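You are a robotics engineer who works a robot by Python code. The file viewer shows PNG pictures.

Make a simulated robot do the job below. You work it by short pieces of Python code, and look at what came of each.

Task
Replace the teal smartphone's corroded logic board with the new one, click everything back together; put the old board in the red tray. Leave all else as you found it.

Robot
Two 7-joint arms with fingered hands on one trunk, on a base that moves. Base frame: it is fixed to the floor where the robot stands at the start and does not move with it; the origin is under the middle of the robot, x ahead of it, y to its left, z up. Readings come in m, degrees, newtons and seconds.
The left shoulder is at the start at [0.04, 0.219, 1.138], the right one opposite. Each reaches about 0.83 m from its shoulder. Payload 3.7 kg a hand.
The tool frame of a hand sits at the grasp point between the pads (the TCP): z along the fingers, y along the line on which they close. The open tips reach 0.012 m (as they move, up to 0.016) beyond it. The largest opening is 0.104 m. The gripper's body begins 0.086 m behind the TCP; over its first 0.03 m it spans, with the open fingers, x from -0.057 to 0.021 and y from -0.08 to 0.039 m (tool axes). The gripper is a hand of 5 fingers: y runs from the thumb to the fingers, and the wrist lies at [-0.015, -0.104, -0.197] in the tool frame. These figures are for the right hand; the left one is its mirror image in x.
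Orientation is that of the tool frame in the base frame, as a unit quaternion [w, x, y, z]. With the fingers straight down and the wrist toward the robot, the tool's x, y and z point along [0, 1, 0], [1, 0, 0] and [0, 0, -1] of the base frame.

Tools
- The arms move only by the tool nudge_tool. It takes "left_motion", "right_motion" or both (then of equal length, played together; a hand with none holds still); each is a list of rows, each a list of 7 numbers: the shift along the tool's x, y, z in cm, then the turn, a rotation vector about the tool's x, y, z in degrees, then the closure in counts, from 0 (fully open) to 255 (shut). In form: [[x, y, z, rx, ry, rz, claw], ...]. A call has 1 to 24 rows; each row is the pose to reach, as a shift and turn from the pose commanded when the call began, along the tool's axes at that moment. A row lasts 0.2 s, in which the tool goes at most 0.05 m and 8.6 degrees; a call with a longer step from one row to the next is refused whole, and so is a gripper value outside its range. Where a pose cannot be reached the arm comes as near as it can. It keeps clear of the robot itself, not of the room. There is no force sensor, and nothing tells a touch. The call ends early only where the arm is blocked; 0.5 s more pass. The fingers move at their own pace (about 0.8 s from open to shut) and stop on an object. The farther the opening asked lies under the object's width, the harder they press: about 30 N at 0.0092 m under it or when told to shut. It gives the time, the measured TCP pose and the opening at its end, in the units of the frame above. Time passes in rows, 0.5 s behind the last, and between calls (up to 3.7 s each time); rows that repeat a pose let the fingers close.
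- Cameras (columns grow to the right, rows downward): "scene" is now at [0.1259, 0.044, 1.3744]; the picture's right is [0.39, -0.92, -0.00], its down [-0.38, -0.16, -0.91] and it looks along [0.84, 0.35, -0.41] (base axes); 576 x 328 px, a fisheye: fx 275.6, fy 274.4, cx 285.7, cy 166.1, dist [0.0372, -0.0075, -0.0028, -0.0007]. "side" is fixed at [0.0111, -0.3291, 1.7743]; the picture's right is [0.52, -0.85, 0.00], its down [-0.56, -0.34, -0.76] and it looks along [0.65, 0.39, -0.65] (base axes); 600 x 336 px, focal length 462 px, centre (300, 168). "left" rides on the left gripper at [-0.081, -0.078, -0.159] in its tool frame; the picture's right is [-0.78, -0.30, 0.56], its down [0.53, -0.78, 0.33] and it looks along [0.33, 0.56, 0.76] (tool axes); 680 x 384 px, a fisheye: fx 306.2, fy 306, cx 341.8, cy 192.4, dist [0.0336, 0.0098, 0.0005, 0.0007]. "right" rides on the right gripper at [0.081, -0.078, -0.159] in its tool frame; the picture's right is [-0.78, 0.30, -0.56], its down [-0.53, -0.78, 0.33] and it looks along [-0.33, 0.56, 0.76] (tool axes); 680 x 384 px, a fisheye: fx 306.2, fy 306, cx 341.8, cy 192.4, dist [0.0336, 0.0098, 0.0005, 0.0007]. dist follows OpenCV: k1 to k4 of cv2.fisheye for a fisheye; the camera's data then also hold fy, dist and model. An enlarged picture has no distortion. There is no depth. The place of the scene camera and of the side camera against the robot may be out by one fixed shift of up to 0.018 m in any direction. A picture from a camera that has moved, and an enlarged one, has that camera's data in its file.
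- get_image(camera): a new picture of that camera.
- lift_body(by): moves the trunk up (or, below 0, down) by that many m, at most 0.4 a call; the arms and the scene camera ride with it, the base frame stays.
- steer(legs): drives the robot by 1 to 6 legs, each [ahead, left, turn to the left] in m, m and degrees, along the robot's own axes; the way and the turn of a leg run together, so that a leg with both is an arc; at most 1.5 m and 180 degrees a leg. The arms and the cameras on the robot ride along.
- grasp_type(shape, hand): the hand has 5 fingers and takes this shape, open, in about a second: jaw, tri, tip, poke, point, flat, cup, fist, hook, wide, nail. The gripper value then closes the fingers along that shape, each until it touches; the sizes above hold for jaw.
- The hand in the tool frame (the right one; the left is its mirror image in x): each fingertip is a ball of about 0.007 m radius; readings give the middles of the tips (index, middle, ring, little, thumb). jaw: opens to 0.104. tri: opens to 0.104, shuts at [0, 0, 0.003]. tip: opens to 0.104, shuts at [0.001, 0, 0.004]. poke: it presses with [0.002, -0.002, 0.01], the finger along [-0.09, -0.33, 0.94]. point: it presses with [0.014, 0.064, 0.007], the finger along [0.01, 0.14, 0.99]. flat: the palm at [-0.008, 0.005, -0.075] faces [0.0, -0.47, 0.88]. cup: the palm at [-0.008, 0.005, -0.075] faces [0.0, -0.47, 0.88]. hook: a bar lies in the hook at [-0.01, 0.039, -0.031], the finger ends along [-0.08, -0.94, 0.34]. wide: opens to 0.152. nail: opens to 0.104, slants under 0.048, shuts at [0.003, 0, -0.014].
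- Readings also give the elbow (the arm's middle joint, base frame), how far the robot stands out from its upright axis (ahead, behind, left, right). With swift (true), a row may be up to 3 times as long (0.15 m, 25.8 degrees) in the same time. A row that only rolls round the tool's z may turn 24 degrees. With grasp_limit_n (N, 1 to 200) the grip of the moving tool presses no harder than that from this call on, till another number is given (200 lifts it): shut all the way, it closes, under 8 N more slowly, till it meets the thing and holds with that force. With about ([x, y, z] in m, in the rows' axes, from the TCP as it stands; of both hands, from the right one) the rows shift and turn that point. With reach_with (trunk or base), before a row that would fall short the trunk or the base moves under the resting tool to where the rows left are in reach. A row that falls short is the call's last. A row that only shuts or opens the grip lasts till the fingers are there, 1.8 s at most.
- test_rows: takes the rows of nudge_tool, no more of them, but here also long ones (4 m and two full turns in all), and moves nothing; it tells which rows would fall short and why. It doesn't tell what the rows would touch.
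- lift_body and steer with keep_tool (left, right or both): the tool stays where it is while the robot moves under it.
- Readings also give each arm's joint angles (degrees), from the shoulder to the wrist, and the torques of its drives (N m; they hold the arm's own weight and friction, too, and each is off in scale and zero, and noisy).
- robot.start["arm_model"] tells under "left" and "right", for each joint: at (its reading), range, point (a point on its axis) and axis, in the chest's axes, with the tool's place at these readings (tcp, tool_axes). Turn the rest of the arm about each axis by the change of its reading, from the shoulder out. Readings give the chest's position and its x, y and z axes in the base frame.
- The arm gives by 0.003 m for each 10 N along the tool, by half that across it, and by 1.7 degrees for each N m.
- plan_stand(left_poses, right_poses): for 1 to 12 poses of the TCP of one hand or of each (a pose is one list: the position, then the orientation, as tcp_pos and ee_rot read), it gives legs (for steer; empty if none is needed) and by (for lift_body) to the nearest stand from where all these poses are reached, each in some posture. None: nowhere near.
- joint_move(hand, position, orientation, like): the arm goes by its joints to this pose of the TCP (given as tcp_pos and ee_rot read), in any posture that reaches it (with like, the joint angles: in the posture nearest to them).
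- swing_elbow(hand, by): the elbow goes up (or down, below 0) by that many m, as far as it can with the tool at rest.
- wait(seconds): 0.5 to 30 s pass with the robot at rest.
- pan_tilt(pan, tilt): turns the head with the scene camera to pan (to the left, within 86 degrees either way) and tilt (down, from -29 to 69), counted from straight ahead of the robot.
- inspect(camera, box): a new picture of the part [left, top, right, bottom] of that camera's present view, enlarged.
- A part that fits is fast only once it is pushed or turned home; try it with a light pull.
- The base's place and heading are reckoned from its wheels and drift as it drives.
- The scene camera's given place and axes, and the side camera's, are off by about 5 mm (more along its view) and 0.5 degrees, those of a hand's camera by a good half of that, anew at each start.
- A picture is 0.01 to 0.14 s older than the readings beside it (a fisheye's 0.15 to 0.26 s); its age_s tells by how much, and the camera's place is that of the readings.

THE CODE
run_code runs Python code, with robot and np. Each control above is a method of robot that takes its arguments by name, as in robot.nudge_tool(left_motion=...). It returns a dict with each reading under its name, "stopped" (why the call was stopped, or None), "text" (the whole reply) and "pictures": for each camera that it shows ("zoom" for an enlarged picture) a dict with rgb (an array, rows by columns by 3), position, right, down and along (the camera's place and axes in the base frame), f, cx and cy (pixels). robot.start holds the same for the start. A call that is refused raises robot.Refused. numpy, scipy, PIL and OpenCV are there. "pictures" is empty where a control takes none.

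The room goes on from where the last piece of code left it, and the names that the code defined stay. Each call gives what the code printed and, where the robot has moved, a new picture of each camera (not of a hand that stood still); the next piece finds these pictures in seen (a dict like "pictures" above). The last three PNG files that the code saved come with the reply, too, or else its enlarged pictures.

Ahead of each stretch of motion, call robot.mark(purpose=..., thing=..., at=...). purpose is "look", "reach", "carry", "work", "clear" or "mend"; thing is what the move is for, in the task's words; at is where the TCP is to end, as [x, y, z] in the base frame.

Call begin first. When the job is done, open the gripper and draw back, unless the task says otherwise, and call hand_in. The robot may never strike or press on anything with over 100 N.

Request:
begin()

```text
The code runs in /workdir/runs/start0.
time_s: 0.0
left_tcp_pos: [0.4323, 0.2892, 0.9646]
left_ee_rot: [0.0, 0.707, 0.707, 0.0]
left_gripper_width: 0.1033
left_shape: jaw
left_fingertips: [[-0.0063, 0.058, 0.0031], [0.0116, 0.0591, 0.0046], [0.0287, 0.0603, 0.0004], [0.0425, 0.0563, -0.0197], [-0.0007, -0.0596, 0.0021]]
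left_joint angles: [30.2, 41.3, -3.7, 129.2, 43.6, -110.3, 29.0]
left_joint torques: [12.68, 7.15, 3.5, 1.63, -0.31, 0.97, -0.02]
left_elbow: [0.1774, 0.4282, 0.9397]
right_tcp_pos: [0.4952, -0.1276, 0.9845]
right_ee_rot: [-0.001, 0.707, 0.707, -0.001]
right_gripper_width: 0.1037
right_shape: jaw
right_fingertips: [[0.0055, 0.058, 0.0022], [-0.0112, 0.0589, 0.0039], [-0.0283, 0.0597, -0.0001], [-0.0428, 0.0572, -0.0196], [-0.0002, -0.0592, 0.0013]]
right_joint angles: [74.6, 37.7, -62.3, 115.3, -129.4, 97.8, -115.5]
right_joint torques: [11.76, 1.21, 6.64, 1.27, -0.74, -0.43, 0.0]
right_elbow: [0.293, -0.3999, 1.0784]
trunk travel left (down, up): [-0.375, 0.097]
robot x, y, heading: [-0.0012, 0.0004, -0.2]
stands out: [0.572, 0.359, 0.505, 0.472]
chest position: [0.002, 0.0001, 1.1374]
chest axes: [[1.0, 0.0, -0.0018], [0.0, 1.0, -0.0005], [0.0018, 0.0005, 1.0]]
head pan, tilt: [22.7, 24.1]
at 0 s; pictures: scene, right, left, side
```

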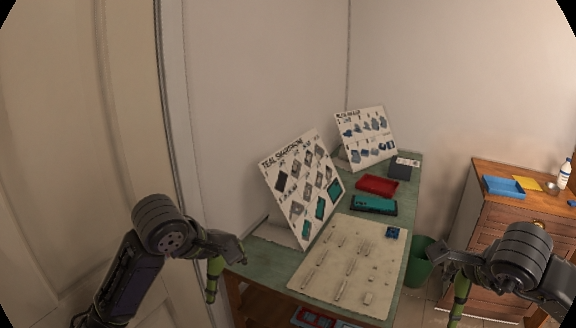

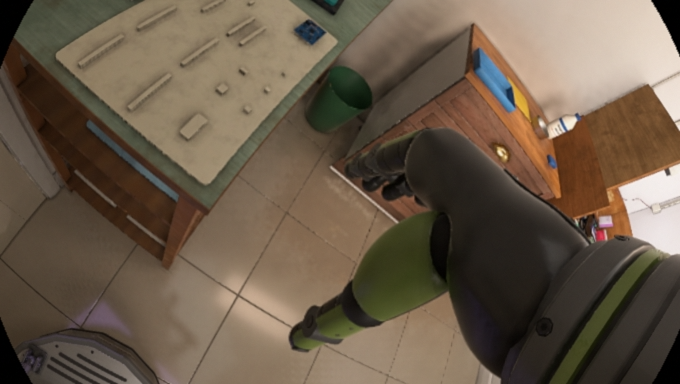

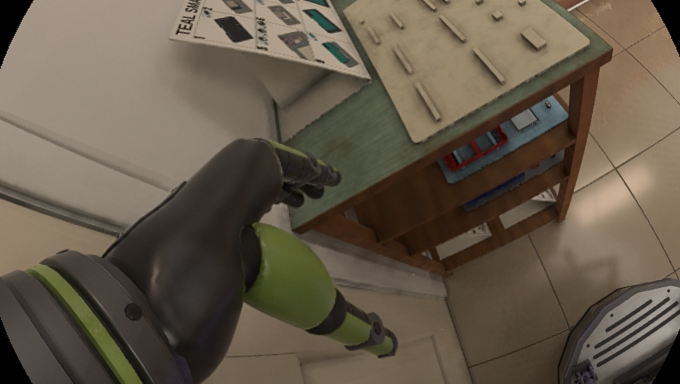

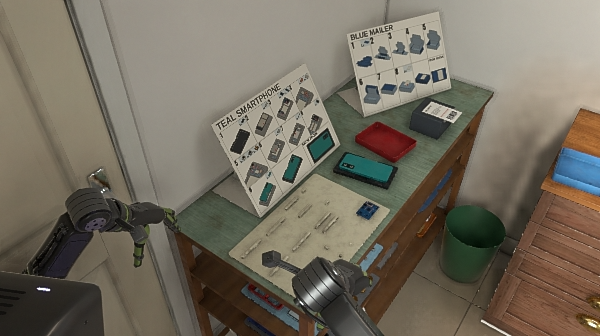

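```python
import json
print(robot.start.keys())
for k,v in robot.start.items():
    if k not in('pictures','text'): print(k, v)
for c,p in robot.start['pictures'].items():
    print(c,{k:(v if k!='rgb' else v.shape) for k,v in p.items()})
r=robot.inspect(camera='side',box=[205,55,355,225])
r=robot.inspect(camera='side',box=[320,115,420,195])
r=robot.inspect(camera='side',box=[225,165,405,300])
print(r['text'])
```

```text
dict_keys(['stopped', 'text', 'time_s', 'left_tcp_pos', 'left_ee_rot', 'left_gripper_width', 'left_shape', 'left_fingertips', 'left_joint angles', 'left_joint torques', 'left_elbow', 'right_tcp_pos', 'right_ee_rot', 'right_gripper_width', 'right_shape', 'right_fingertips', 'right_joint angles', 'right_joint torques', 'right_elbow', 'trunk travel left (down, up)', 'robot x, y, heading', 'stands out', 'chest position', 'chest axes', 'head pan, tilt', 'pictures', 'arm_model'])
stopped None
time_s 0.0
left_tcp_pos [0.4323, 0.2892, 0.9646]
left_ee_rot [0.0, 0.707, 0.707, 0.0]
left_gripper_width 0.1033
left_shape jaw
left_fingertips [[-0.0063, 0.058, 0.0031], [0.0116, 0.0591, 0.0046], [0.0287, 0.0603, 0.0004], [0.0425, 0.0563, -0.0197], [-0.0007, -0.0596, 0.0021]]
left_joint angles [30.2, 41.3, -3.7, 129.2, 43.6, -110.3, 29.0]
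left_joint torques [12.68, 7.15, 3.5, 1.63, -0.31, 0.97, -0.02]
left_elbow [0.1774, 0.4282, 0.9397]
right_tcp_pos [0.4952, -0.1276, 0.9845]
right_ee_rot [-0.001, 0.707, 0.707, -0.001]
right_gripper_width 0.1037
right_shape jaw
right_fingertips [[0.0055, 0.058, 0.0022], [-0.0112, 0.0589, 0.0039], [-0.0283, 0.0597, -0.0001], [-0.0428, 0.0572, -0.0196], [-0.0002, -0.0592, 0.0013]]
right_joint angles [74.6, 37.7, -62.3, 115.3, -129.4, 97.8, -115.5]
right_joint torques [11.76, 1.21, 6.64, 1.27, -0.74, -0.43, 0.0]
right_elbow [0.293, -0.3999, 1.0784]
trunk travel left (down, up) [-0.375, 0.097]
robot x, y, heading [-0.0012, 0.0004, -0.2]
stands out [0.572, 0.359, 0.505, 0.472]
chest position [0.002, 0.0001, 1.1374]
chest axes [[1.0, 0.0, -0.0018], [0.0, 1.0, -0.0005], [0.0018, 0.0005, 1.0]]
head pan, tilt [22.7, 24.1]
arm_model {'left': {'at': [30.22, 41.32, -3.7, 129.22, 43.57, -110.29, 29.03], 'range': [[-66.0, 170.0], [-23.0, 147.0], [-147.0, 147.0], [2.0, 144.0], [-164.0, 164.0], [-115.0, 115.0], [-172.0, 172.0]], 'point': [[0.038, 0.15, 0.0007], [0.038, 0.2185, 0.0008], [0.074, 0.2814, -0.0609], [0.1759, 0.4271, -0.1954], [0.2345, 0.3941, -0.1272], [0.323, 0.3034, 0.0264], [0.3562, 0.3034, -0.0175]], 'axis': [[0.0, -1.0, -0.0005], [0.8632, -0.0003, 0.5049], [-0.3791, -0.6607, 0.6479], [0.277, -0.7491, -0.6018], [-0.4443, 0.4554, -0.7715], [-0.3866, -0.8743, -0.2935], [-0.6039, -0.0006, 0.797]], 'slides': [False, False, False, False, False, False, False], 'tcp': [0.428, 0.2885, -0.1706], 'tool_axes': [[-0.0002, 1.0, 0.0006], [1.0, 0.0002, 0.0027], [0.0027, 0.0006, -1.0]]}, 'right': {'at': [74.62, 37.74, -62.31, 115.28, -129.42, 97.79, -115.46], 'range': [[-66.0, 170.0], [-23.0, 147.0], [-147.0, 147.0], [2.0, 144.0], [-164.0, 164.0], [-115.0, 115.0], [-172.0, 172.0]], 'point':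 [[0.038, -0.1512, 0.0006], [0.038, -0.2197, 0.0005], [0.1105, -0.278, -0.0193], [0.2928, -0.3999, -0.0595], [0.3363, -0.3212, -0.0264], [0.3876, -0.1431, 0.0464], [0.4208, -0.1431, 0.0025]], 'axis': [[0.0, -1.0, -0.0005], [-0.2635, 0.0005, -0.9647], [0.7628, -0.612, -0.2087], [-0.0411, -0.3679, 0.9289], [0.2578, 0.8944, 0.3656], [-0.7196, 0.4302, -0.545], [0.6039, 0.0003, -0.7971]], 'slides': [False, False, False, False, False, False, False], 'tcp': [0.4926, -0.128, -0.1506], 'tool_axes': [[0.0001, 1.0, 0.0004], [1.0, -0.0001, 0.0026], [0.0026, 0.0004, -1.0]]}}
scene {'position': array([0.1259, 0.044 , 1.3744]), 'right': array([ 3.857e-01, -9.226e-01, -2.000e-04]), 'down': array([-0.3782, -0.1579, -0.9121]), 'along': array([ 0.8415,  0.3519, -0.4099]), 'f': 275.6, 'cx': 285.7, 'cy': 166.1, 'fy': 274.4, 'dist': array([ 0.0372, -0.0075, -0.0028, -0.0007]), 'model': 'fisheye', 'age_s': 0.19, 'rgb': (328, 576, 3)}
right {'position': array([ 0.4174, -0.045 ,  1.145 ]), 'right': array([ 0.2967, -0.7758,  0.5569]), 'down': array([-0.7768, -0.5352, -0.3318]), 'along': array([ 0.5555, -0.3341, -0.7615]), 'f': 306.2, 'cx': 341.8, 'cy': 192.4, 'fy': 306.0, 'dist': array([0.0336, 0.0098, 0.0005, 0.0007]), 'model': 'fisheye', 'age_s': 0.231, 'rgb': (384, 680, 3)}
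left {'position': array([0.3544, 0.2089, 1.1243]), 'right': array([-0.2965, -0.7764, -0.5562]), 'down': array([-0.7772,  0.5346, -0.3319]), 'along': array([ 0.555 ,  0.3339, -0.7619]), 'f': 306.2, 'cx': 341.8, 'cy': 192.4, 'fy': 306.0, 'dist': array([0.0336, 0.0098, 0.0005, 0.0007]), 'model': 'fisheye', 'age_s': 0.203, 'rgb': (384, 680, 3)}
side {'position': array([ 0.0111, -0.3291,  1.7743]), 'right': array([ 0.5187, -0.8549,  0.    ]), 'down': array([-0.5567, -0.3378, -0.759 ]), 'along': array([ 0.6488,  0.3937, -0.6511]), 'f': 461.6, 'cx': 300.0, 'cy': 168.0, 'age_s': 0.105, 'rgb': (336, 600, 3)}
2.49 times; it has an f, cx and cy of its own
at 0 s; pictures: 002_zoom.png, 003_zoom.png, 004_zoom.png
```

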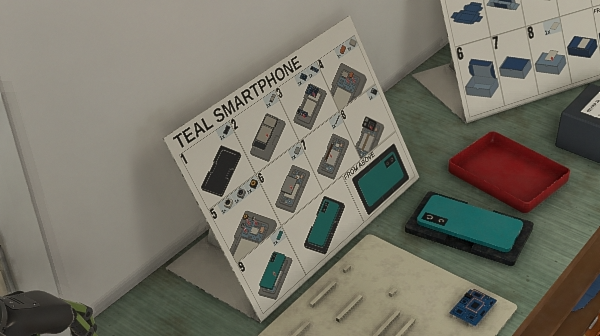

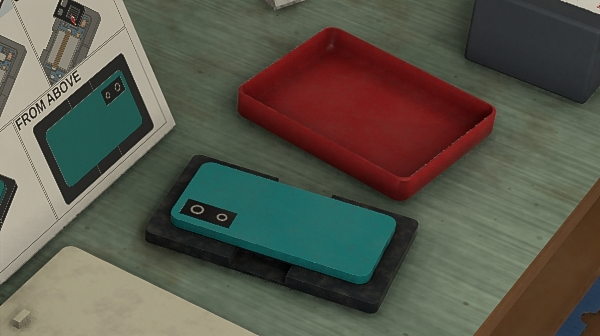

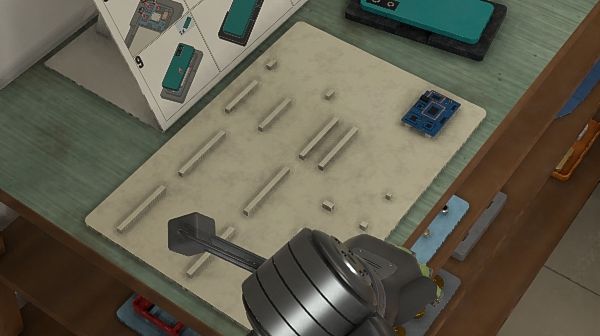

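```python
r=robot.inspect(camera='side',box=[215,105,285,160])
r=robot.inspect(camera='side',box=[262,70,332,125])
r=robot.inspect(camera='side',box=[228,140,298,200])
print(r['text'], r['pictures']['zoom']['rgb'].shape)
```

```text
5.60 times; it has an f, cx and cy of its own (336, 600, 3)
at 0 s; pictures: 005_zoom.png, 006_zoom.png, 007_zoom.png
```

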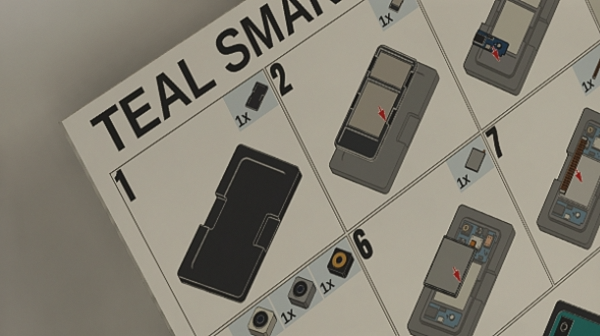

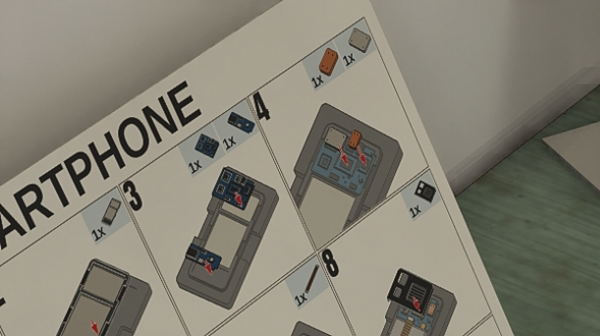

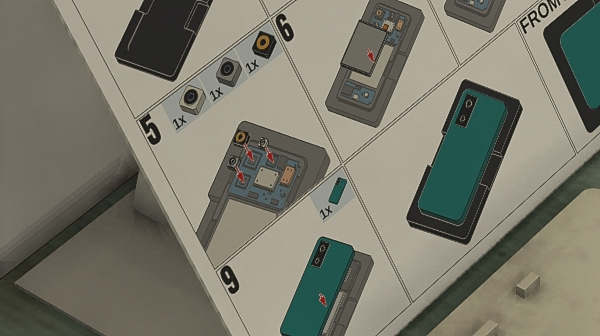

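```python
r=robot.inspect(camera='side',box=[272,105,342,160])
r=robot.inspect(camera='scene',box=[255,125,350,195])
r=robot.inspect(camera='scene',box=[265,165,350,255])
print(r['text'], r['pictures']['zoom']['rgb'].shape)
```

```text
6.07 times; it has an f, cx and cy of its own (576, 576, 3)
at 0 s; pictures: 008_zoom.png, 009_zoom.png, 010_zoom.png
```

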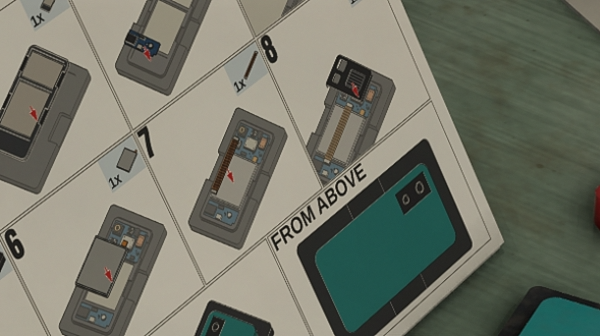

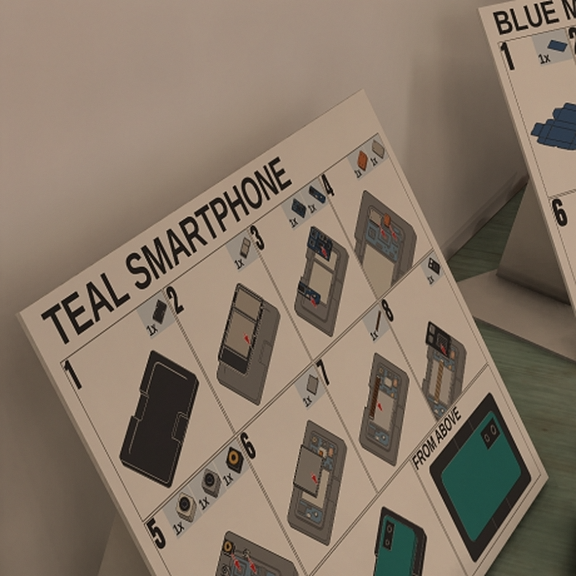

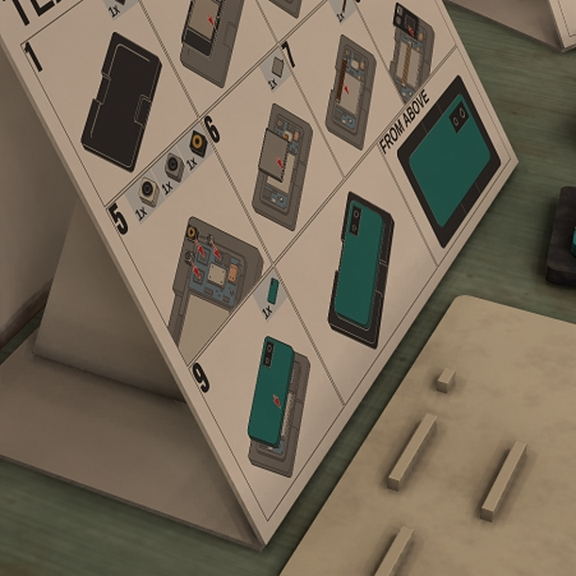

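```python
import cv2
from PIL import Image, ImageDraw
from scipy.spatial.transform import Rotation as Rot
from scipy.optimize import least_squares
np.set_printoptions(precision=4,suppress=True,linewidth=160)
def ray(p,u,v):
    fx=p['f']; fy=p.get('fy',fx) or fx
    x=(u-p['cx'])/fx; y=(v-p['cy'])/fy
    if p.get('model')=='fisheye':
        rd=np.hypot(x,y); th=rd; k=p['dist']
        for _ in range(20):
            f=th*(1+k[0]*th**2+k[1]*th**4+k[2]*th**6+k[3]*th**8)-rd
            df=1+3*k[0]*th**2+5*k[1]*th**4+7*k[2]*th**6+9*k[3]*th**8
            th-=f/df
        s=np.sin(th)/rd if rd>1e-9 else 1
        d=np.array([x*s,y*s,np.cos(th)])
    else:
        d=np.array([x,y,1.]); d/=np.linalg.norm(d)
    w=d[0]*np.array(p['right'])+d[1]*np.array(p['down'])+d[2]*np.array(p['along'])
    return np.array(p['position'],float), w/np.linalg.norm(w)
def proj(p,X):
    X=np.asarray(X,float); D=X-np.array(p['position'])
    c=np.stack([D@np.array(p['right']),D@np.array(p['down']),D@np.array(p['along'])],-1)
    fx=p['f']; fy=p.get('fy',fx) or fx
    if p.get('model')=='fisheye':
        r=np.hypot(c[...,0],c[...,1]); th=np.arctan2(r,c[...,2]); k=p['dist']
        rd=th*(1+k[0]*th**2+k[1]*th**4+k[2]*th**6+k[3]*th**8)
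        s=rd/np.maximum(r,1e-12)
        return np.stack([p['cx']+fx*c[...,0]*s,p['cy']+fy*c[...,1]*s],-1)
    return np.stack([p['cx']+fx*c[...,0]/c[...,2],p['cy']+fy*c[...,1]/c[...,2]],-1)
def onz(p,u,v,z):
    o,d=ray(p,u,v); return o+d*(z-o[2])/d[2]
def tri(obs):
    A=np.zeros((3,3));b=np.zeros(3);R=[]
    for p,u,v in obs:
        o,d=ray(p,u,v);M=np.eye(3)-np.outer(d,d);A+=M;b+=M@o;R.append((o,M))
    X=np.linalg.solve(A,b)
    return X,[round(float(np.linalg.norm(M@(X-o)))*1000,1) for o,M in R]
def save(a,name):
    Image.fromarray(np.asarray(a,np.uint8)).save(name)
def zoom(cam,box):
    return robot.inspect(camera=cam,box=[float(b) for b in box])['pictures']['zoom']
Z={}
Z['s1']=zoom('scene',[340,165,430,255])
Z['r1']=zoom('right',[170,0,360,130])
Z['d1']=zoom('side',[320,140,420,230])
for k in Z: print(k,{a:(b if a!='rgb' else b.shape) for a,b in Z[k].items()})
```

```text
s1 {'position': array([0.1259, 0.044 , 1.3744]), 'right': array([ 0.3857, -0.9226, -0.0002]), 'down': array([-0.3782, -0.1579, -0.9121]), 'along': array([ 0.8415,  0.3519, -0.4099]), 'f': 1466.8, 'cx': -292.6, 'cy': 22.6, 'age_s': 0.19, 'rgb': (576, 576, 3)}
r1 {'position': array([ 0.4174, -0.045 ,  1.145 ]), 'right': array([ 0.2967, -0.7758,  0.5569]), 'down': array([-0.7768, -0.5352, -0.3318]), 'along': array([ 0.5555, -0.3341, -0.7615]), 'f': 870.3, 'cx': 621.1, 'cy': 778.0, 'age_s': 0.231, 'rgb': (680, 680, 3)}
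d1 {'position': array([ 0.0111, -0.3291,  1.7743]), 'right': array([ 0.5187, -0.8549,  0.    ]), 'down': array([-0.5567, -0.3378, -0.759 ]), 'along': array([ 0.6488,  0.3937, -0.6511]), 'f': 1723.2, 'cx': 38.7, 'cy': 104.5, 'age_s': 0.105, 'rgb': (336, 600, 3)}
at 0 s; pictures: 011_zoom.png, 012_zoom.png, 013_zoom.png
```

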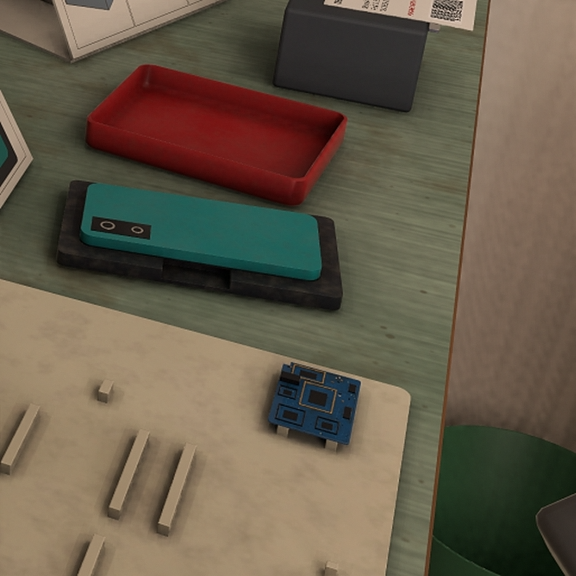

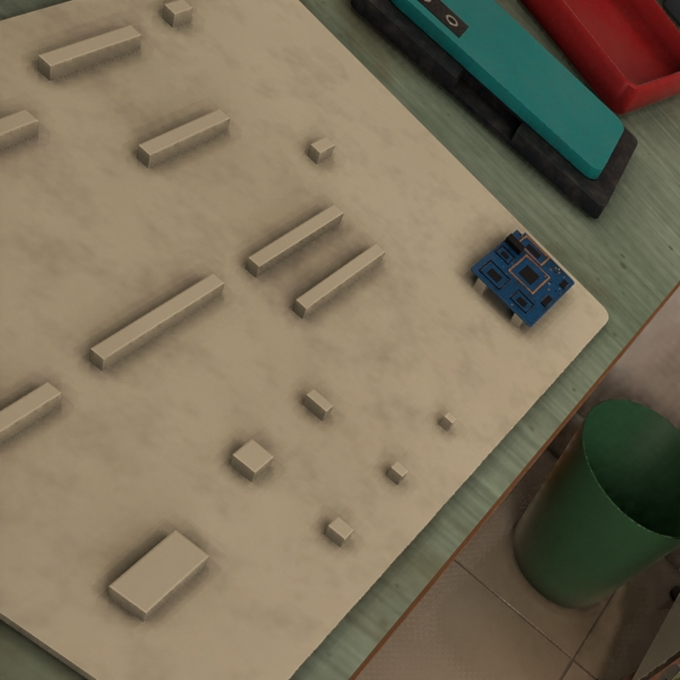

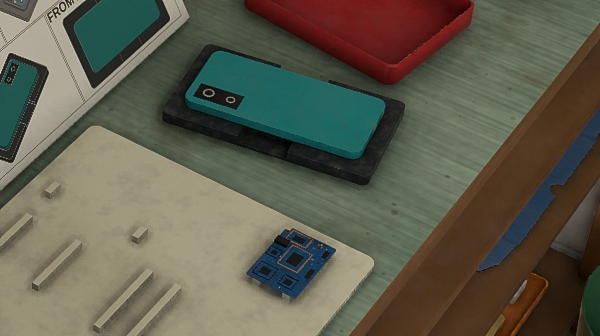

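```python
S=robot.start['pictures']
pts={'matcorner':[(Z['s1'],408,394),(Z['r1'],607,317),(Z['d1'],373,261)],
'post':[(Z['s1'],106,386),(Z['r1'],321,146),(Z['d1'],140,232)],
'chip':[(Z['s1'],318,397),(Z['r1'],528,273),(Z['d1'],294,259)],
'lens2':[(Z['s1'],137,230),(Z['r1'],451,20),(Z['d1'],231,100)],
'jigcorner':[(Z['s1'],338,309),(Z['r1'],597,217),(Z['d1'],365,184)],
}
for k,o in pts.items():
    print(k,tri(o),tri(o[:2]),tri(o[1:]))
```

```text
matcorner (array([ 0.9368, -0.0671,  0.82  ]), [3.8, 3.7, 0.8]) (array([ 0.8859, -0.0623,  0.8531]), [2.4, 2.4]) (array([ 0.9365, -0.0669,  0.8227]), [1.8, 1.8])
post (array([0.8652, 0.0974, 0.8273]), [3.5, 3.3, 0.3]) (array([0.8622, 0.097 , 0.8294]), [3.4, 3.4]) (array([0.8573, 0.0937, 0.8366]), [0.6, 0.6])
chip (array([ 0.8977, -0.0172,  0.8309]), [3.5, 4.0, 1.3]) (array([ 0.8681, -0.0163,  0.851 ]), [3.0, 3.0]) (array([ 0.8958, -0.0176,  0.8348]), [2.3, 2.3])
lens2 (array([1.0326, 0.1035, 0.8367]), [4.0, 3.3, 1.1]) (array([1.0145, 0.101 , 0.8462]), [3.2, 3.2]) (array([1.0286, 0.1017, 0.842 ]), [1.0, 1.0])
jigcorner (array([ 1.0132, -0.0276,  0.8205]), [4.3, 4.0, 1.1]) (array([ 0.9713, -0.0261,  0.8447]), [3.0, 3.0]) (array([ 1.0105, -0.0282,  0.8251]), [1.8, 1.8])
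at 0 s; pictures: none, as the robot has not moved
```

```python
def ortho(p,z,c,w,h,res,ang=0,grid=None):
    # image up = direction ang (deg) in base; right = ang-90
    a=np.radians(ang); up=np.array([np.cos(a),np.sin(a)]); rt=np.array([np.sin(a),-np.cos(a)])
    W=int(w/res);H=int(h/res)
    U,V=np.meshgrid((np.arange(W)-W/2)*res,-(np.arange(H)-H/2)*res)
    X=np.stack([c[0]+U*rt[0]+V*up[0],c[1]+U*rt[1]+V*up[1],np.full_like(U,z)],-1)
    q=proj(p,X).astype(np.float32)
    im=cv2.remap(np.ascontiguousarray(p['rgb']),q[...,0],q[...,1],cv2.INTER_CUBIC)
    return im
Z['d2']=zoom('side',[160,60,510,330])
a=ortho(S['side'],0.822,(0.95,0.1),1.0,1.4,0.0015)
b=ortho(S['scene'],0.822,(0.95,0.1),1.0,1.4,0.0015)
save(np.hstack([a,b]),'o.png')
for n,uv in {'near-left':(178,213),'far-right':(493,92),'frontedge':(375,243),'farleft':(452,78)}.items():
    print(n,onz(S['side'],*uv,0.82))
for n,uv in {'near right corner':(208,210),'edge':(392,3),'nearedge':(10,43)}.items():
    print(n,onz(S['right'],*uv,0.82))
for n,uv in {'near right corner':(612,47),'nearleft':(293,229)}.items():
    print(n,onz(S['left'],*uv,0.82))
```

```text
near-left [0.6131 0.4431 0.82  ]
far-right [ 1.7475 -0.1625  0.82  ]
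frontedge [ 0.803  -0.0828  0.82  ]
farleft [1.7716 0.0086 0.82  ]
near right corner [ 0.5331 -0.0471  0.82  ]
edge [ 1.3081 -0.1228  0.82  ]
nearedge [0.5567 0.2917 0.82  ]
near right corner [ 0.5285 -0.0399  0.82  ]
nearleft [0.5717 0.4327 0.82  ]
at 0 s; pictures: o.png
```

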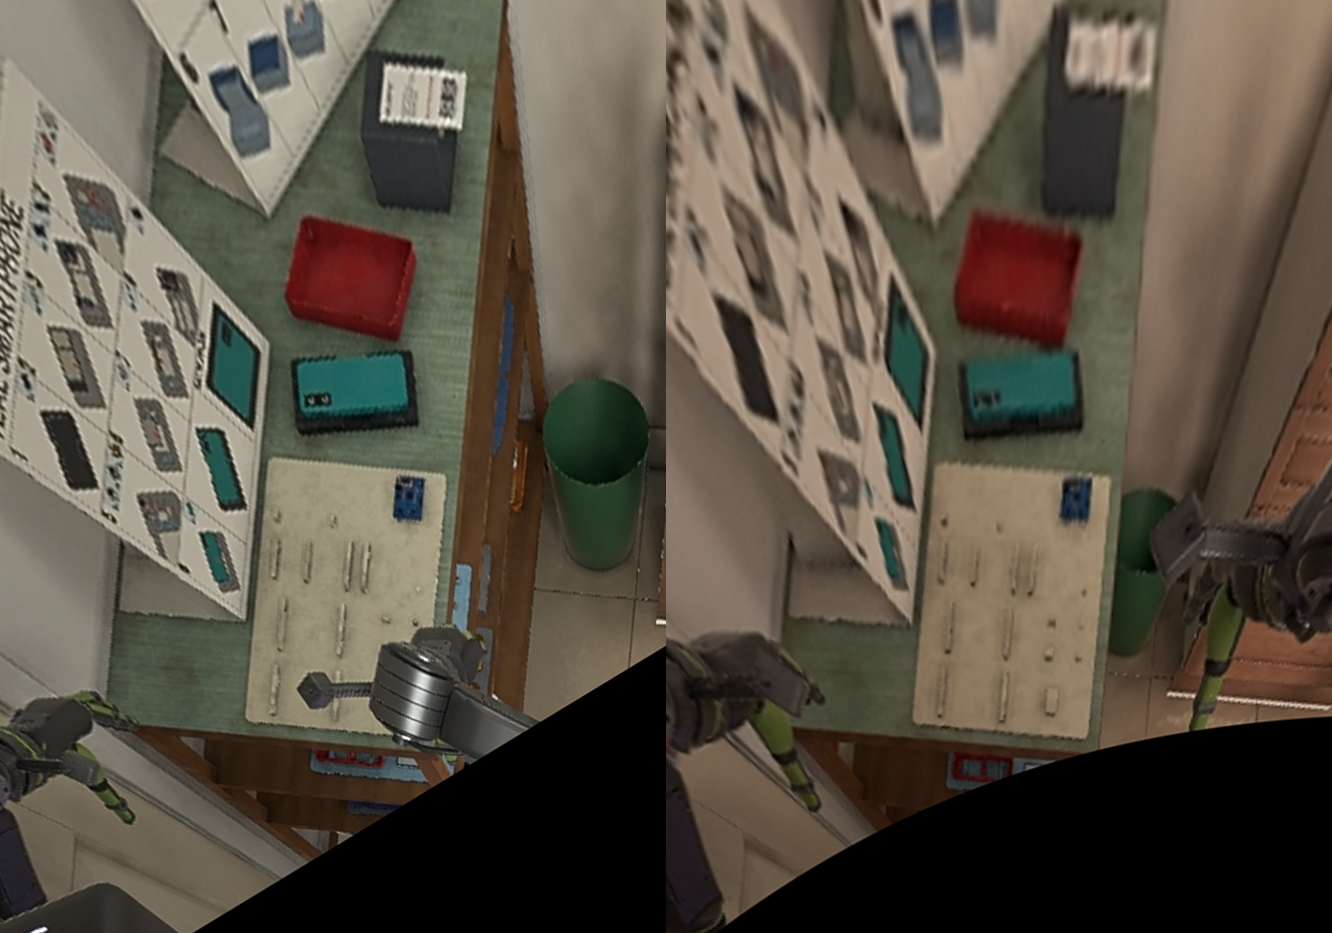

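```python
def gridify(im,c,w,h,res,step=0.25):
    im=Image.fromarray(im.copy()); d=ImageDraw.Draw(im)
    W,H=im.size
    for x in np.arange(np.ceil((c[0]-h/2)/step)*step,c[0]+h/2,step):
        v=H/2-(x-c[0])/res; d.line([0,v,W,v],fill=(255,255,0),width=1); d.text((2,v),'x%.2f'%x,fill=(255,255,0))
    for y in np.arange(np.ceil((c[1]-w/2)/step)*step,c[1]+w/2,step):
        u=W/2-(y-c[1])/res; d.line([u,0,u,H],fill=(255,255,0),width=1); d.text((u,2),'y%.2f'%y,fill=(255,255,0))
    return np.array(im)
c=(0.8,-0.5)
ims=[gridify(ortho(S[k],0.0,c,2.4,2.8,0.004),c,2.4,2.8,0.004) for k in('side','right','scene')]
save(np.hstack(ims),'o.png')
```

```text
at 0 s; pictures: o.png
```

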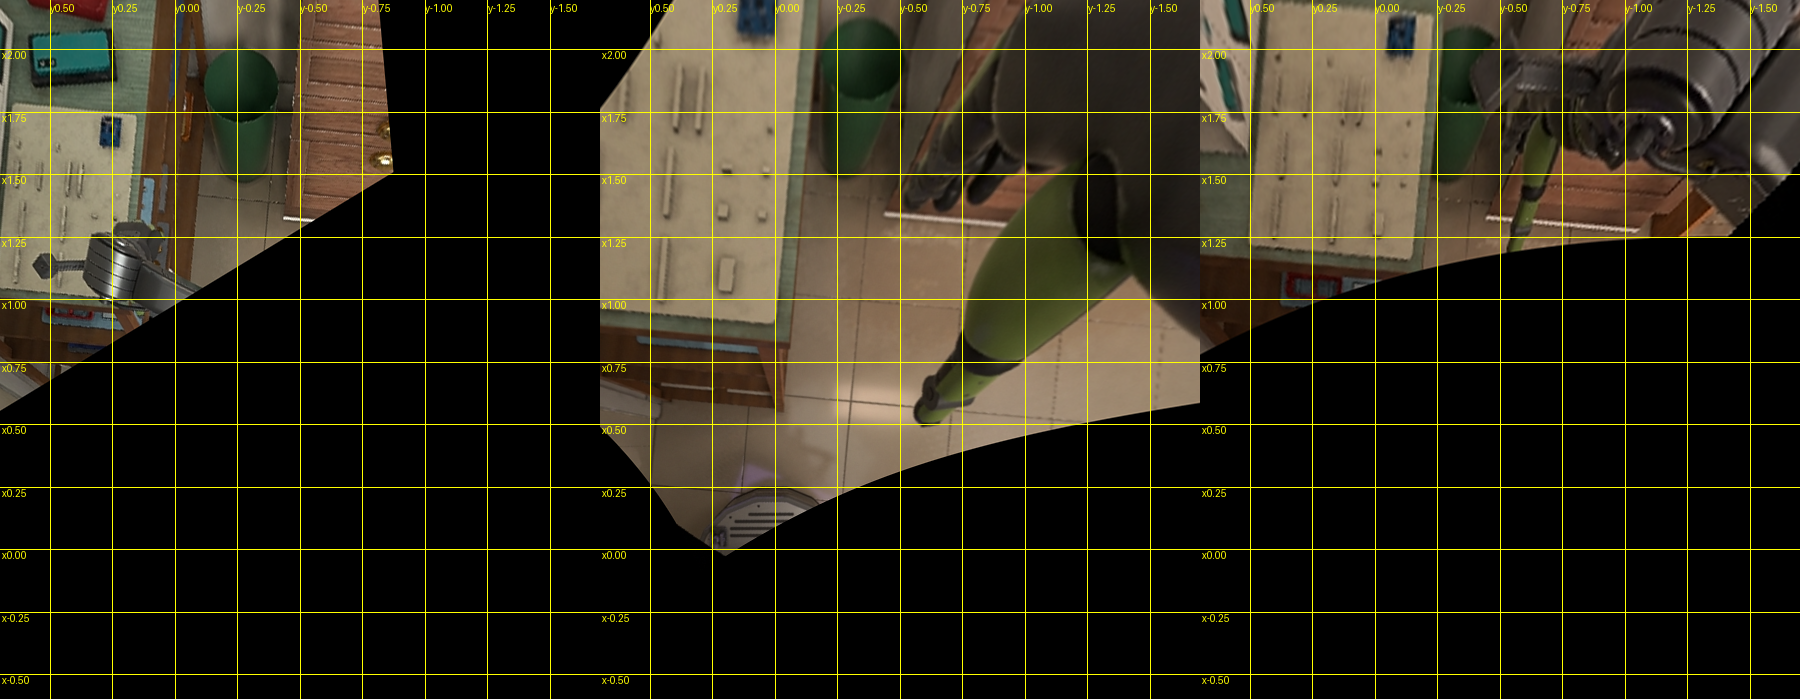

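```python
robot.mark(purpose='look',thing='floor beside the desk',at=[0.4952,-0.1276,0.9845])
r=robot.pan_tilt(pan=-52,tilt=42)
print(r['text'])
p=r['pictures']['scene']
c=(0.6,-0.7)
save(gridify(ortho(p,0.0,c,2.8,2.8,0.004),c,2.8,2.8,0.004),'o.png')
```

```text
time_s: 1.9
left_tcp_pos: [0.4324, 0.2892, 0.9645]
left_ee_rot: [0.0, 0.707, 0.707, -0.001]
left_gripper_width: 0.1033
left_shape: jaw
left_fingertips: [[-0.0063, 0.058, 0.0031], [0.0116, 0.0591, 0.0046], [0.0287, 0.0603, 0.0004], [0.0425, 0.0563, -0.0197], [-0.0007, -0.0596, 0.0021]]
left_joint angles: [30.2, 41.3, -3.7, 129.1, 43.6, -110.3, 29.0]
left_joint torques: [12.57, 7.53, 3.75, 1.69, -0.31, 0.99, -0.01]
left_elbow: [0.1774, 0.4282, 0.9397]
right_tcp_pos: [0.4953, -0.1275, 0.9845]
right_ee_rot: [0.0, 0.707, 0.707, -0.002]
right_gripper_width: 0.1037
right_shape: jaw
right_fingertips: [[0.0055, 0.058, 0.0022], [-0.0112, 0.0589, 0.0039], [-0.0283, 0.0597, -0.0001], [-0.0428, 0.0572, -0.0196], [-0.0002, -0.0592, 0.0013]]
right_joint angles: [74.7, 37.7, -62.3, 115.2, -129.4, 97.8, -115.5]
right_joint torques: [11.78, 1.55, 6.6, 1.51, -0.76, -0.4, -0.01]
right_elbow: [0.2948, -0.3992, 1.0792]
trunk travel left (down, up): [-0.375, 0.097]
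robot x, y, heading: [-0.0012, 0.0004, -0.2]
stands out: [0.572, 0.359, 0.505, 0.472]
chest position: [0.0019, -0.0, 1.1374]
chest axes: [[1.0, 0.0, -0.0018], [0.0, 1.0, -0.0005], [0.0018, 0.0005, 1.0]]
head pan, tilt: [-51.9, 42.1]
Traceback (most recent call last):
  File "code8", line 5, in <module>
    p=r['pictures']['scene']
      ~~~~~~~~~~~~~^^^^^^^^^
KeyError: 'scene'
at 2 s; pictures: scene, side
```

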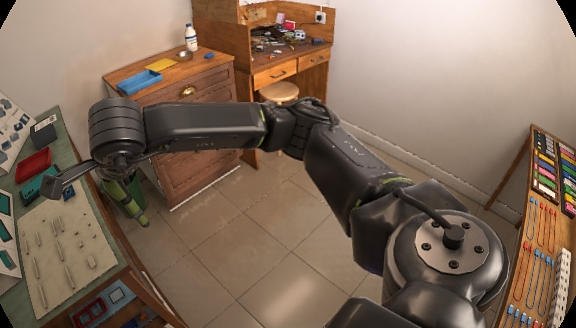

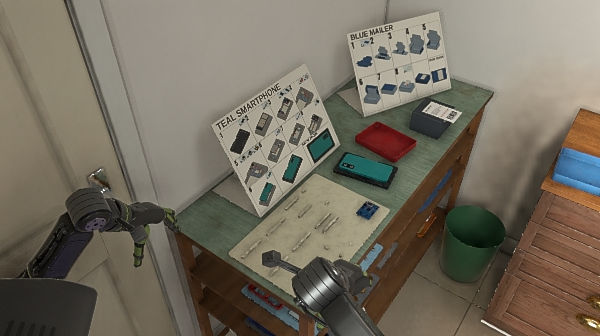

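```python
p=seen['scene']
c=(0.6,-0.7)
save(gridify(ortho(p,0.0,c,2.8,2.8,0.004),c,2.8,2.8,0.004),'o.png')
print('dresser top corners', tri([(S['scene'],472,158),(p,104,76),(S['side'],581,109)]))
for uv in [(104,76),(127,97),(235,57)]:
    print([onz(p,*uv,z) for z in (0.7,0.8,0.9)])
print(onz(p,170,210,0),onz(p,240,165,0))
print(tri([(S['side'],542,187),(S['right'],466,72)]))
print('rack',onz(p,478,205,0),[onz(p,531,126,z) for z in (0.6,0.8,1.0)])
```

```text
dresser top corners (array([ 1.75  , -0.4756,  0.8396]), [4.3, 11.4, 7.2])
[array([ 2.1835, -0.5914,  0.7   ]), array([ 1.8559, -0.5113,  0.8   ]), array([ 1.5284, -0.4311,  0.9   ])]
[array([ 1.6052, -0.5406,  0.7   ]), array([ 1.3679, -0.4684,  0.8   ]), array([ 1.1305, -0.3962,  0.9   ])]
[array([ 1.4891, -1.3068,  0.7   ]), array([ 1.2698, -1.115 ,  0.8   ]), array([ 1.0506, -0.9233,  0.9   ])]
[ 1.3238 -0.4462  0.    ] [ 1.2678 -1.0486  0.    ]
(array([ 1.2515, -0.4176,  0.84  ]), [8.8, 8.8])
rack [-0.3619 -1.7768  0.    ] [array([-0.4905, -2.1008,  0.6   ]), array([-0.3355, -1.5548,  0.8   ]), array([-0.1805, -1.0087,  1.    ])]
at 2 s; pictures: o.png
```

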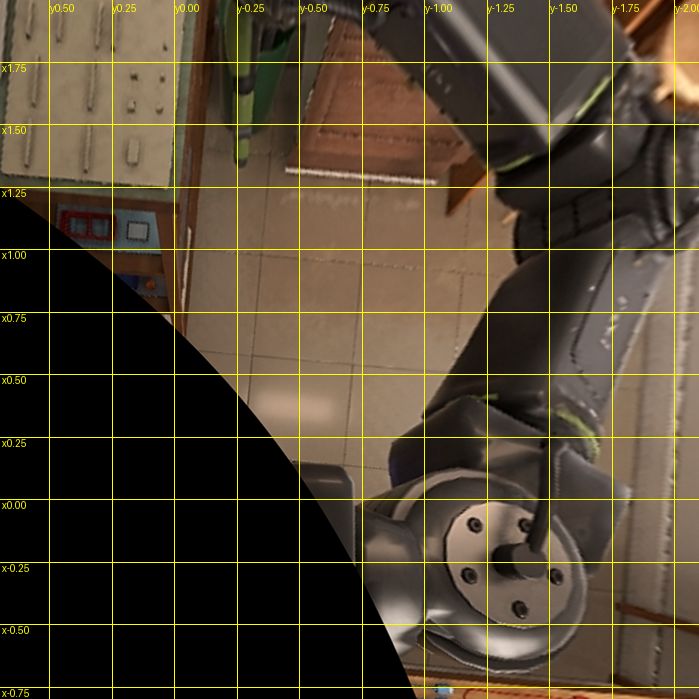

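```python
AM=robot.start['arm_model']
def fk(side,q,full=False):
    m=AM[side]; R=np.eye(3); t=np.zeros(3); P=[]
    for i in range(7):
        a=np.array(m['axis'][i]);a=a/np.linalg.norm(a);pt=np.array(m['point'][i])
        P.append(R@pt+t)
        Ri=Rot.from_rotvec(a*np.radians(q[i]-m['at'][i])).as_matrix()
        t=t+R@(pt-Ri@pt); R=R@Ri
    T=R@np.array(m['tcp'])+t; A=R@np.array(m['tool_axes']).T
    return (T,A,np.array(P)) if full else (T,A)
def Rz(d): return Rot.from_euler('z',d,degrees=True).as_matrix()
def Rdown(yaw):
    # tool y along base heading yaw, z down
    y=np.array([np.cos(np.radians(yaw)),np.sin(np.radians(yaw)),0]);z=np.array([0,0,-1.]);return np.stack([np.cross(y,z),y,z],1)
def ik(side,T,A,q0):
    rg=np.array(AM[side]['range']); mid=rg.mean(1); half=(rg[:,1]-rg[:,0])/2
    def f(q):
        t,a=fk(side,q)
        return np.r_[(t-T)*1000,np.degrees(Rot.from_matrix(a@A.T).as_rotvec())*3,0.3*((q-mid)/half)**3]
    s=least_squares(f,np.clip(q0,rg[:,0]+1,rg[:,1]-1),bounds=(rg[:,0],rg[:,1]))
    return s.x,np.linalg.norm(s.fun[:6]),np.min(np.minimum(s.x-rg[:,0],rg[:,1]-s.x))
targets={'phone':(1.065,0.06,0.84),'phonetop':(1.06,0.125,0.84),'tray':(1.24,0.07,0.86),'newb':(0.897,-0.017,0.83),'back':(0.71,0.13,0.835),'brk':(0.6,0.0,0.835),'cam':(0.7,-0.04,0.835),'flex':(0.865,0.14,0.835),'hi':(1.0,0.05,0.93)}
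q0=np.array(robot.start['right_joint angles'])
for (bx,by,h,cz) in [(0.78,-0.47,85,1.137),(0.78,-0.47,85,1.22),(0.80,-0.45,75,1.2)]:
    print('stand',bx,by,h,cz)
    for yaw in (185,95):
      for k,t in targets.items():
        T=Rz(-h)@(np.array(t)-[bx,by,cz]); A=Rz(-h)@Rdown(yaw)
        q,e,m=ik('right',T,A,q0)
        el=Rz(h)@fk('right',q,True)[2][3]+[bx,by,cz]
        print(' ',yaw,k,np.round(q),'err %.1f margin %.0f'%(e,m),el)
```

```text
stand 0.78 -0.47 85 1.137
  185 phone [  77.   16. -147.    2. -164. -100. -116.] err 46.0 margin 0 [ 1.1062 -0.163   1.0536]
  185 phonetop [  79.   14. -147.    2. -164.  -91. -116.] err 40.1 margin 0 [ 1.0955 -0.1573  1.061 ]
  185 tray [  79.   32. -147.    2. -164.  -98. -128.] err 52.0 margin 0 [ 1.1834 -0.1989  1.0707]
  185 newb [ 108.   25. -147.   91. -164.  -31. -121.] err 39.1 margin 0 [ 1.1485 -0.1787  1.2103]
  185 back [  90.  -12. -147.   29. -164.  -53.  -98.] err 37.0 margin 0 [ 0.9505 -0.1381  1.1212]
  185 brk [ 102.  -13. -129.   79.  -90.   11. -172.] err 57.8 margin 0 [ 0.9446 -0.1429  1.1881]
  185 cam [ 112.  -11. -147.   81. -158.  -27.  -97.] err 0.0 margin 0 [ 0.9569 -0.154   1.2404]
  185 flex [  88.    2. -147.   25. -164.  -67. -107.] err 36.5 margin 0 [ 1.0289 -0.1358  1.1097]
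  185 hi [ 124.   39. -147.  110. -118.    6. -172.] err 115.7 margin 0 [ 1.2104 -0.2475  1.2645]
  95 phone [  81.   53.  -96.   98. -125.   50. -131.] err 0.0 margin 39 [ 1.2616 -0.2711  1.1025]
  95 phonetop [  84.   43. -100.   81. -116.   45. -139.] err 0.0 margin 33 [ 1.2239 -0.2253  1.1103]
  95 tray [  93.   63. -111.   78.  -90.   36. -172.] err 1.5 margin 0 [ 1.2887 -0.3138  1.1403]
  95 newb [  81.   36. -102.  116. -142.   70.  -97.] err 0.0 margin 22 [ 1.1948 -0.2023  1.0937]
  95 back [  84.   -8. -103.   56. -123.   58. -112.] err 0.0 margin 15 [ 0.9675 -0.1378  1.0988]
  95 brk [  83.  -19. -103.   69. -131.   74.  -91.] err 0.0 margin 4 [ 0.9066 -0.1511  1.0956]
  95 cam [  89.   -2. -109.   99. -132.   76.  -78.] err 0.0 margin 21 [ 1.0017 -0.1337  1.1271]
  95 flex [  86.   17. -103.   74. -124.   53. -117.] err 0.0 margin 40 [ 1.1011 -0.1506  1.1094]
  95 hi [  93.   48.  -96.  106. -119.   63. -124.] err 0.0 margin 38 [ 1.2444 -0.2457  1.1473]
stand 0.78 -0.47 85 1.22
  185 phone [  70.   15. -147.    2. -164.  -91. -122.] err 35.3 margin 0 [ 1.1009 -0.175   1.0983]
  185 phonetop [  71.   13. -147.    2. -164.  -82. -122.] err 40.0 margin 0 [ 1.0892 -0.1678  1.1062]
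  185 tray [  72.   30. -147.    2. -164.  -90. -134.] err 49.0 margin 0 [ 1.1743 -0.2046  1.1179]
  185 newb [  96.   21. -147.   83. -164.  -29. -126.] err 28.7 margin 0 [ 1.1328 -0.1621  1.2373]
  185 back [  79.  -13. -147.   24. -164.  -48. -104.] err 45.5 margin 0 [ 0.946  -0.1471  1.1477]
  185 brk [  94.  -19. -141.   70.  -90.    1. -172.] err 55.3 margin 0 [ 0.9136 -0.1461  1.2254]
  185 cam [  98.  -11. -147.   73. -164.  -23. -100.] err 1.9 margin 0 [ 0.9609 -0.1375  1.249 ]
  185 flex [  78.    0. -147.   19. -164.  -62. -113.] err 38.8 margin 0 [ 1.0186 -0.1447  1.1386]
  185 hi [  97.   26. -147.   54. -164.  -66. -121.] err 56.0 margin 0 [ 1.1572 -0.1745  1.2399]
  95 phone [  70.   50.  -96.   91. -135.   42. -127.] err 0.0 margin 29 [ 1.2481 -0.265   1.1444]
  95 phonetop [  76.   39. -103.   73. -122.   36. -136.] err 0.0 margin 36 [ 1.2067 -0.2169  1.1553]
  95 tray [  84.   58. -113.   72.  -90.   25. -172.] err 2.5 margin 0 [ 1.2769 -0.2939  1.193 ]
  95 newb [  69.   34. -102.  108. -153.   65.  -96.] err 0.0 margin 11 [ 1.1844 -0.2115  1.1189]
  95 back [  74.  -12. -105.   44. -129.   50. -113.] err 0.0 margin 11 [ 0.945  -0.1522  1.1296]
  95 brk [  70.  -21. -106.   60. -141.   68.  -92.] err 0.0 margin 2 [ 0.8966 -0.1694  1.1186]
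  95 cam [  77.   -2. -112.   91. -144.   73.  -78.] err 0.0 margin 20 [ 0.9969 -0.1438  1.1405]
  95 flex [  77.   13. -105.   65. -131.   46. -115.] err 0.0 margin 33 [ 1.0824 -0.1536  1.1434]
  95 hi [  82.   47.  -97.  103. -131.   57. -120.] err 0.0 margin 33 [ 1.2398 -0.2432  1.1851]
stand 0.8 -0.45 75 1.2
  185 phone [  72.    5. -147.    2. -164.  -91. -120.] err 44.6 margin 0 [ 1.114  -0.1881  1.0865]
  185 phonetop [  76.    4. -147.    8. -164.  -78. -121.] err 50.1 margin 0 [ 1.1114 -0.18    1.1067]
  185 tray [  75.   19. -147.    2. -164.  -90. -131.] err 57.3 margin 0 [ 1.1883 -0.2168  1.1049]
  185 newb [ 100.    6. -147.   80. -164.  -31. -120.] err 21.7 margin 0 [ 1.1244 -0.1716  1.2378]
  185 back [  83.  -23. -147.   28. -164.  -43. -103.] err 56.8 margin 0 [ 0.9661 -0.1617  1.1481]
  185 brk [  88.  -23. -127.   69. -102.   12. -172.] err 65.4 margin 0 [ 0.9619 -0.1589  1.1781]
  185 cam [ 100.  -23. -145.   68. -164.  -28.  -97.] err 4.3 margin 0 [ 0.9663 -0.1591  1.2341]
  185 flex [  82.  -10. -147.   26. -164.  -56. -112.] err 47.3 margin 0 [ 1.0388 -0.1582  1.1422]
  185 hi [ 103.   14. -147.   60. -164.  -60. -118.] err 45.2 margin 0 [ 1.1647 -0.1911  1.253 ]
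  95 phone [  77.   36. -101.   89. -132.   44. -127.] err 0.0 margin 32 [ 1.255  -0.264   1.1357]
  95 phonetop [  80.   25. -105.   70. -118.   38. -137.] err 0.0 margin 35 [ 1.2103 -0.2204  1.1438]
  95 tray [  78.   47.  -98.   71.  -98.   35. -172.] err 0.0 margin 0 [ 1.2918 -0.3099  1.1499]
  95 newb [  75.   20. -107.  105. -148.   65.  -96.] err 0.0 margin 16 [ 1.1851 -0.2101  1.1182]
  95 back [  67.  -23.  -90.   40. -142.   54. -122.] err 9.1 margin 0 [ 0.9523 -0.1807  1.0894]
  95 brk [  55.  -23.  -90.   66. -161.   70. -105.] err 28.0 margin 0 [ 0.945  -0.2077  1.0388]
  95 cam [  74.  -14. -108.   86. -143.   75.  -85.] err 0.0 margin 9 [ 1.0057 -0.1654  1.1118]
  95 flex [  78.   -1. -105.   59. -127.   47. -120.] err 0.0 margin 22 [ 1.0782 -0.166   1.1276]
  95 hi [  88.   32. -101.  100. -126.   57. -119.] err 0.0 margin 38 [ 1.2417 -0.2409  1.1856]
at 2 s; pictures: none, as the robot has not moved
```

```python
rng=np.random.default_rng(0)
def ikall(side,T,A,n=14):
    rg=np.array(AM[side]['range']); out=[]
    for i in range(n):
        q0=rg[:,0]+(rg[:,1]-rg[:,0])*rng.uniform(0.15,0.85,7)
        q,e,m=ik(side,T,A,q0)
        if e<1 and not any(np.abs(q-o[0]).max()<15 for o in out): out.append((q,m))
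    return sorted(out,key=lambda o:-o[1])
import time;t0=time.time()
for side,(bx,by,h,cz),yaws in [('right',(0.78,-0.47,85,1.17),(185,95)),('left',(0.85,-0.47,80,1.17),(5,95))]:
    print(side)
    for yaw in yaws:
      for k in ('phonetop','back','cam'):
        t=targets[k]
        T=Rz(-h)@(np.array(t)-[bx,by,cz]); A=Rz(-h)@Rdown(yaw)
        for q,m in ikall(side,T,A,8):
            el=Rz(h)@fk(side,q,True)[2][3]+[bx,by,cz]
            print(' ',yaw,k,np.round(q),'margin %.0f'%m,el)
print(time.time()-t0)
```

```text
right
  185 cam [ 63.   8. -78.  78.  84. -62. -38.] margin 31 [ 1.0526 -0.1701  1.0314]
  185 cam [ 70.   9. -87.  78. -88.  55. 142.] margin 30 [ 1.058  -0.1578  1.062 ]
  185 cam [ 107.  -11. -147.   78. -161.  -25.  -98.] margin 0 [ 0.9583 -0.1454  1.2449]
  95 phonetop [ 58.  39. -63.  78.  49. -57.  28.] margin 58 [ 1.2072 -0.2442  1.0437]
  95 phonetop [103. -20. 141.  78. 115.  37.  88.] margin 3 [ 0.9302 -0.146   1.2221]
  95 phonetop [101. -22. 138.  78. -64. -38. -91.] margin 1 [ 0.9234 -0.1467  1.2157]
  95 back [ 69.  -8. -83.  52.  37. -63.  59.] margin 15 [ 0.9625 -0.1544  1.0643]
  95 back [  80.   -9. -104.   52. -126.   55. -112.] margin 14 [ 0.9607 -0.1419  1.1109]
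  95 cam [ 68.   2. -94.  96.  31. -86.  88.] margin 25 [ 1.0167 -0.1569  1.0518]
  95 cam [  84.   -2. -110.   96. -137.   75.  -78.] margin 21 [ 1.0002 -0.1359  1.1315]
  95 cam [  22.  -15.  -48.   96.  164.   93. -143.] margin 0 [ 0.9189 -0.3149  0.8959]
left
  5 back [ 70.  42. -80.  60. -66.  63. 111.] margin 52 [ 0.4892 -0.1282  1.0881]
  5 back [ 59.  38. -56.  59.  96. -72. -67.] margin 43 [ 0.5006 -0.1382  1.0465]
  5 back [ 91. -10. 124.  60. 103.  83.  51.] margin 13 [ 0.7357 -0.0912  1.1641]
  5 cam [ 38.  63. -52. 109.  92. -59. -44.] margin 35 [ 0.3884 -0.2418  1.054 ]
  5 cam [ 54.  67. -73. 109. -82.  50. 135.] margin 35 [ 0.3824 -0.2277  1.0929]
  5 cam [111. -13. 147. 109.  96.  71.  15.] margin 0 [ 0.7524 -0.1128  1.2669]
  95 phonetop [ 72. -20. -83.  30.  35. -69.  74.] margin 3 [ 0.8137 -0.1417  1.0851]
  95 phonetop [  78.  -20. -103.   30. -125.   64. -101.] margin 3 [ 0.8157 -0.1366  1.1073]
  95 back [ 60.  45. -73.  94.  35. -70.  69.] margin 45 [ 0.4709 -0.1517  1.0571]
  95 back [  78.   46.  -99.   94. -138.   62. -100.] margin 26 [ 0.4712 -0.1312  1.1196]
  95 cam [ 51.  59. -78. 131.  24. -85.  89.] margin 13 [ 0.4089 -0.2087  1.0594]
98.10902190208435
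at 2 s; pictures: none, as the robot has not moved
```

```python
ims=[]
for z in (0.1,0.2,0.3):
    c=(0.25,0.0)
    a=ortho(S['right'],z,c,0.8,0.6,0.002).astype(float);b=ortho(S['left'],z,c,0.8,0.6,0.002).astype(float)
    ims.append(np.vstack([gridify(a.astype(np.uint8),c,0.8,0.6,0.002,0.1),gridify(b.astype(np.uint8),c,0.8,0.6,0.002,0.1)]))
save(np.hstack(ims),'o.png')
```

```text
at 2 s; pictures: o.png
```

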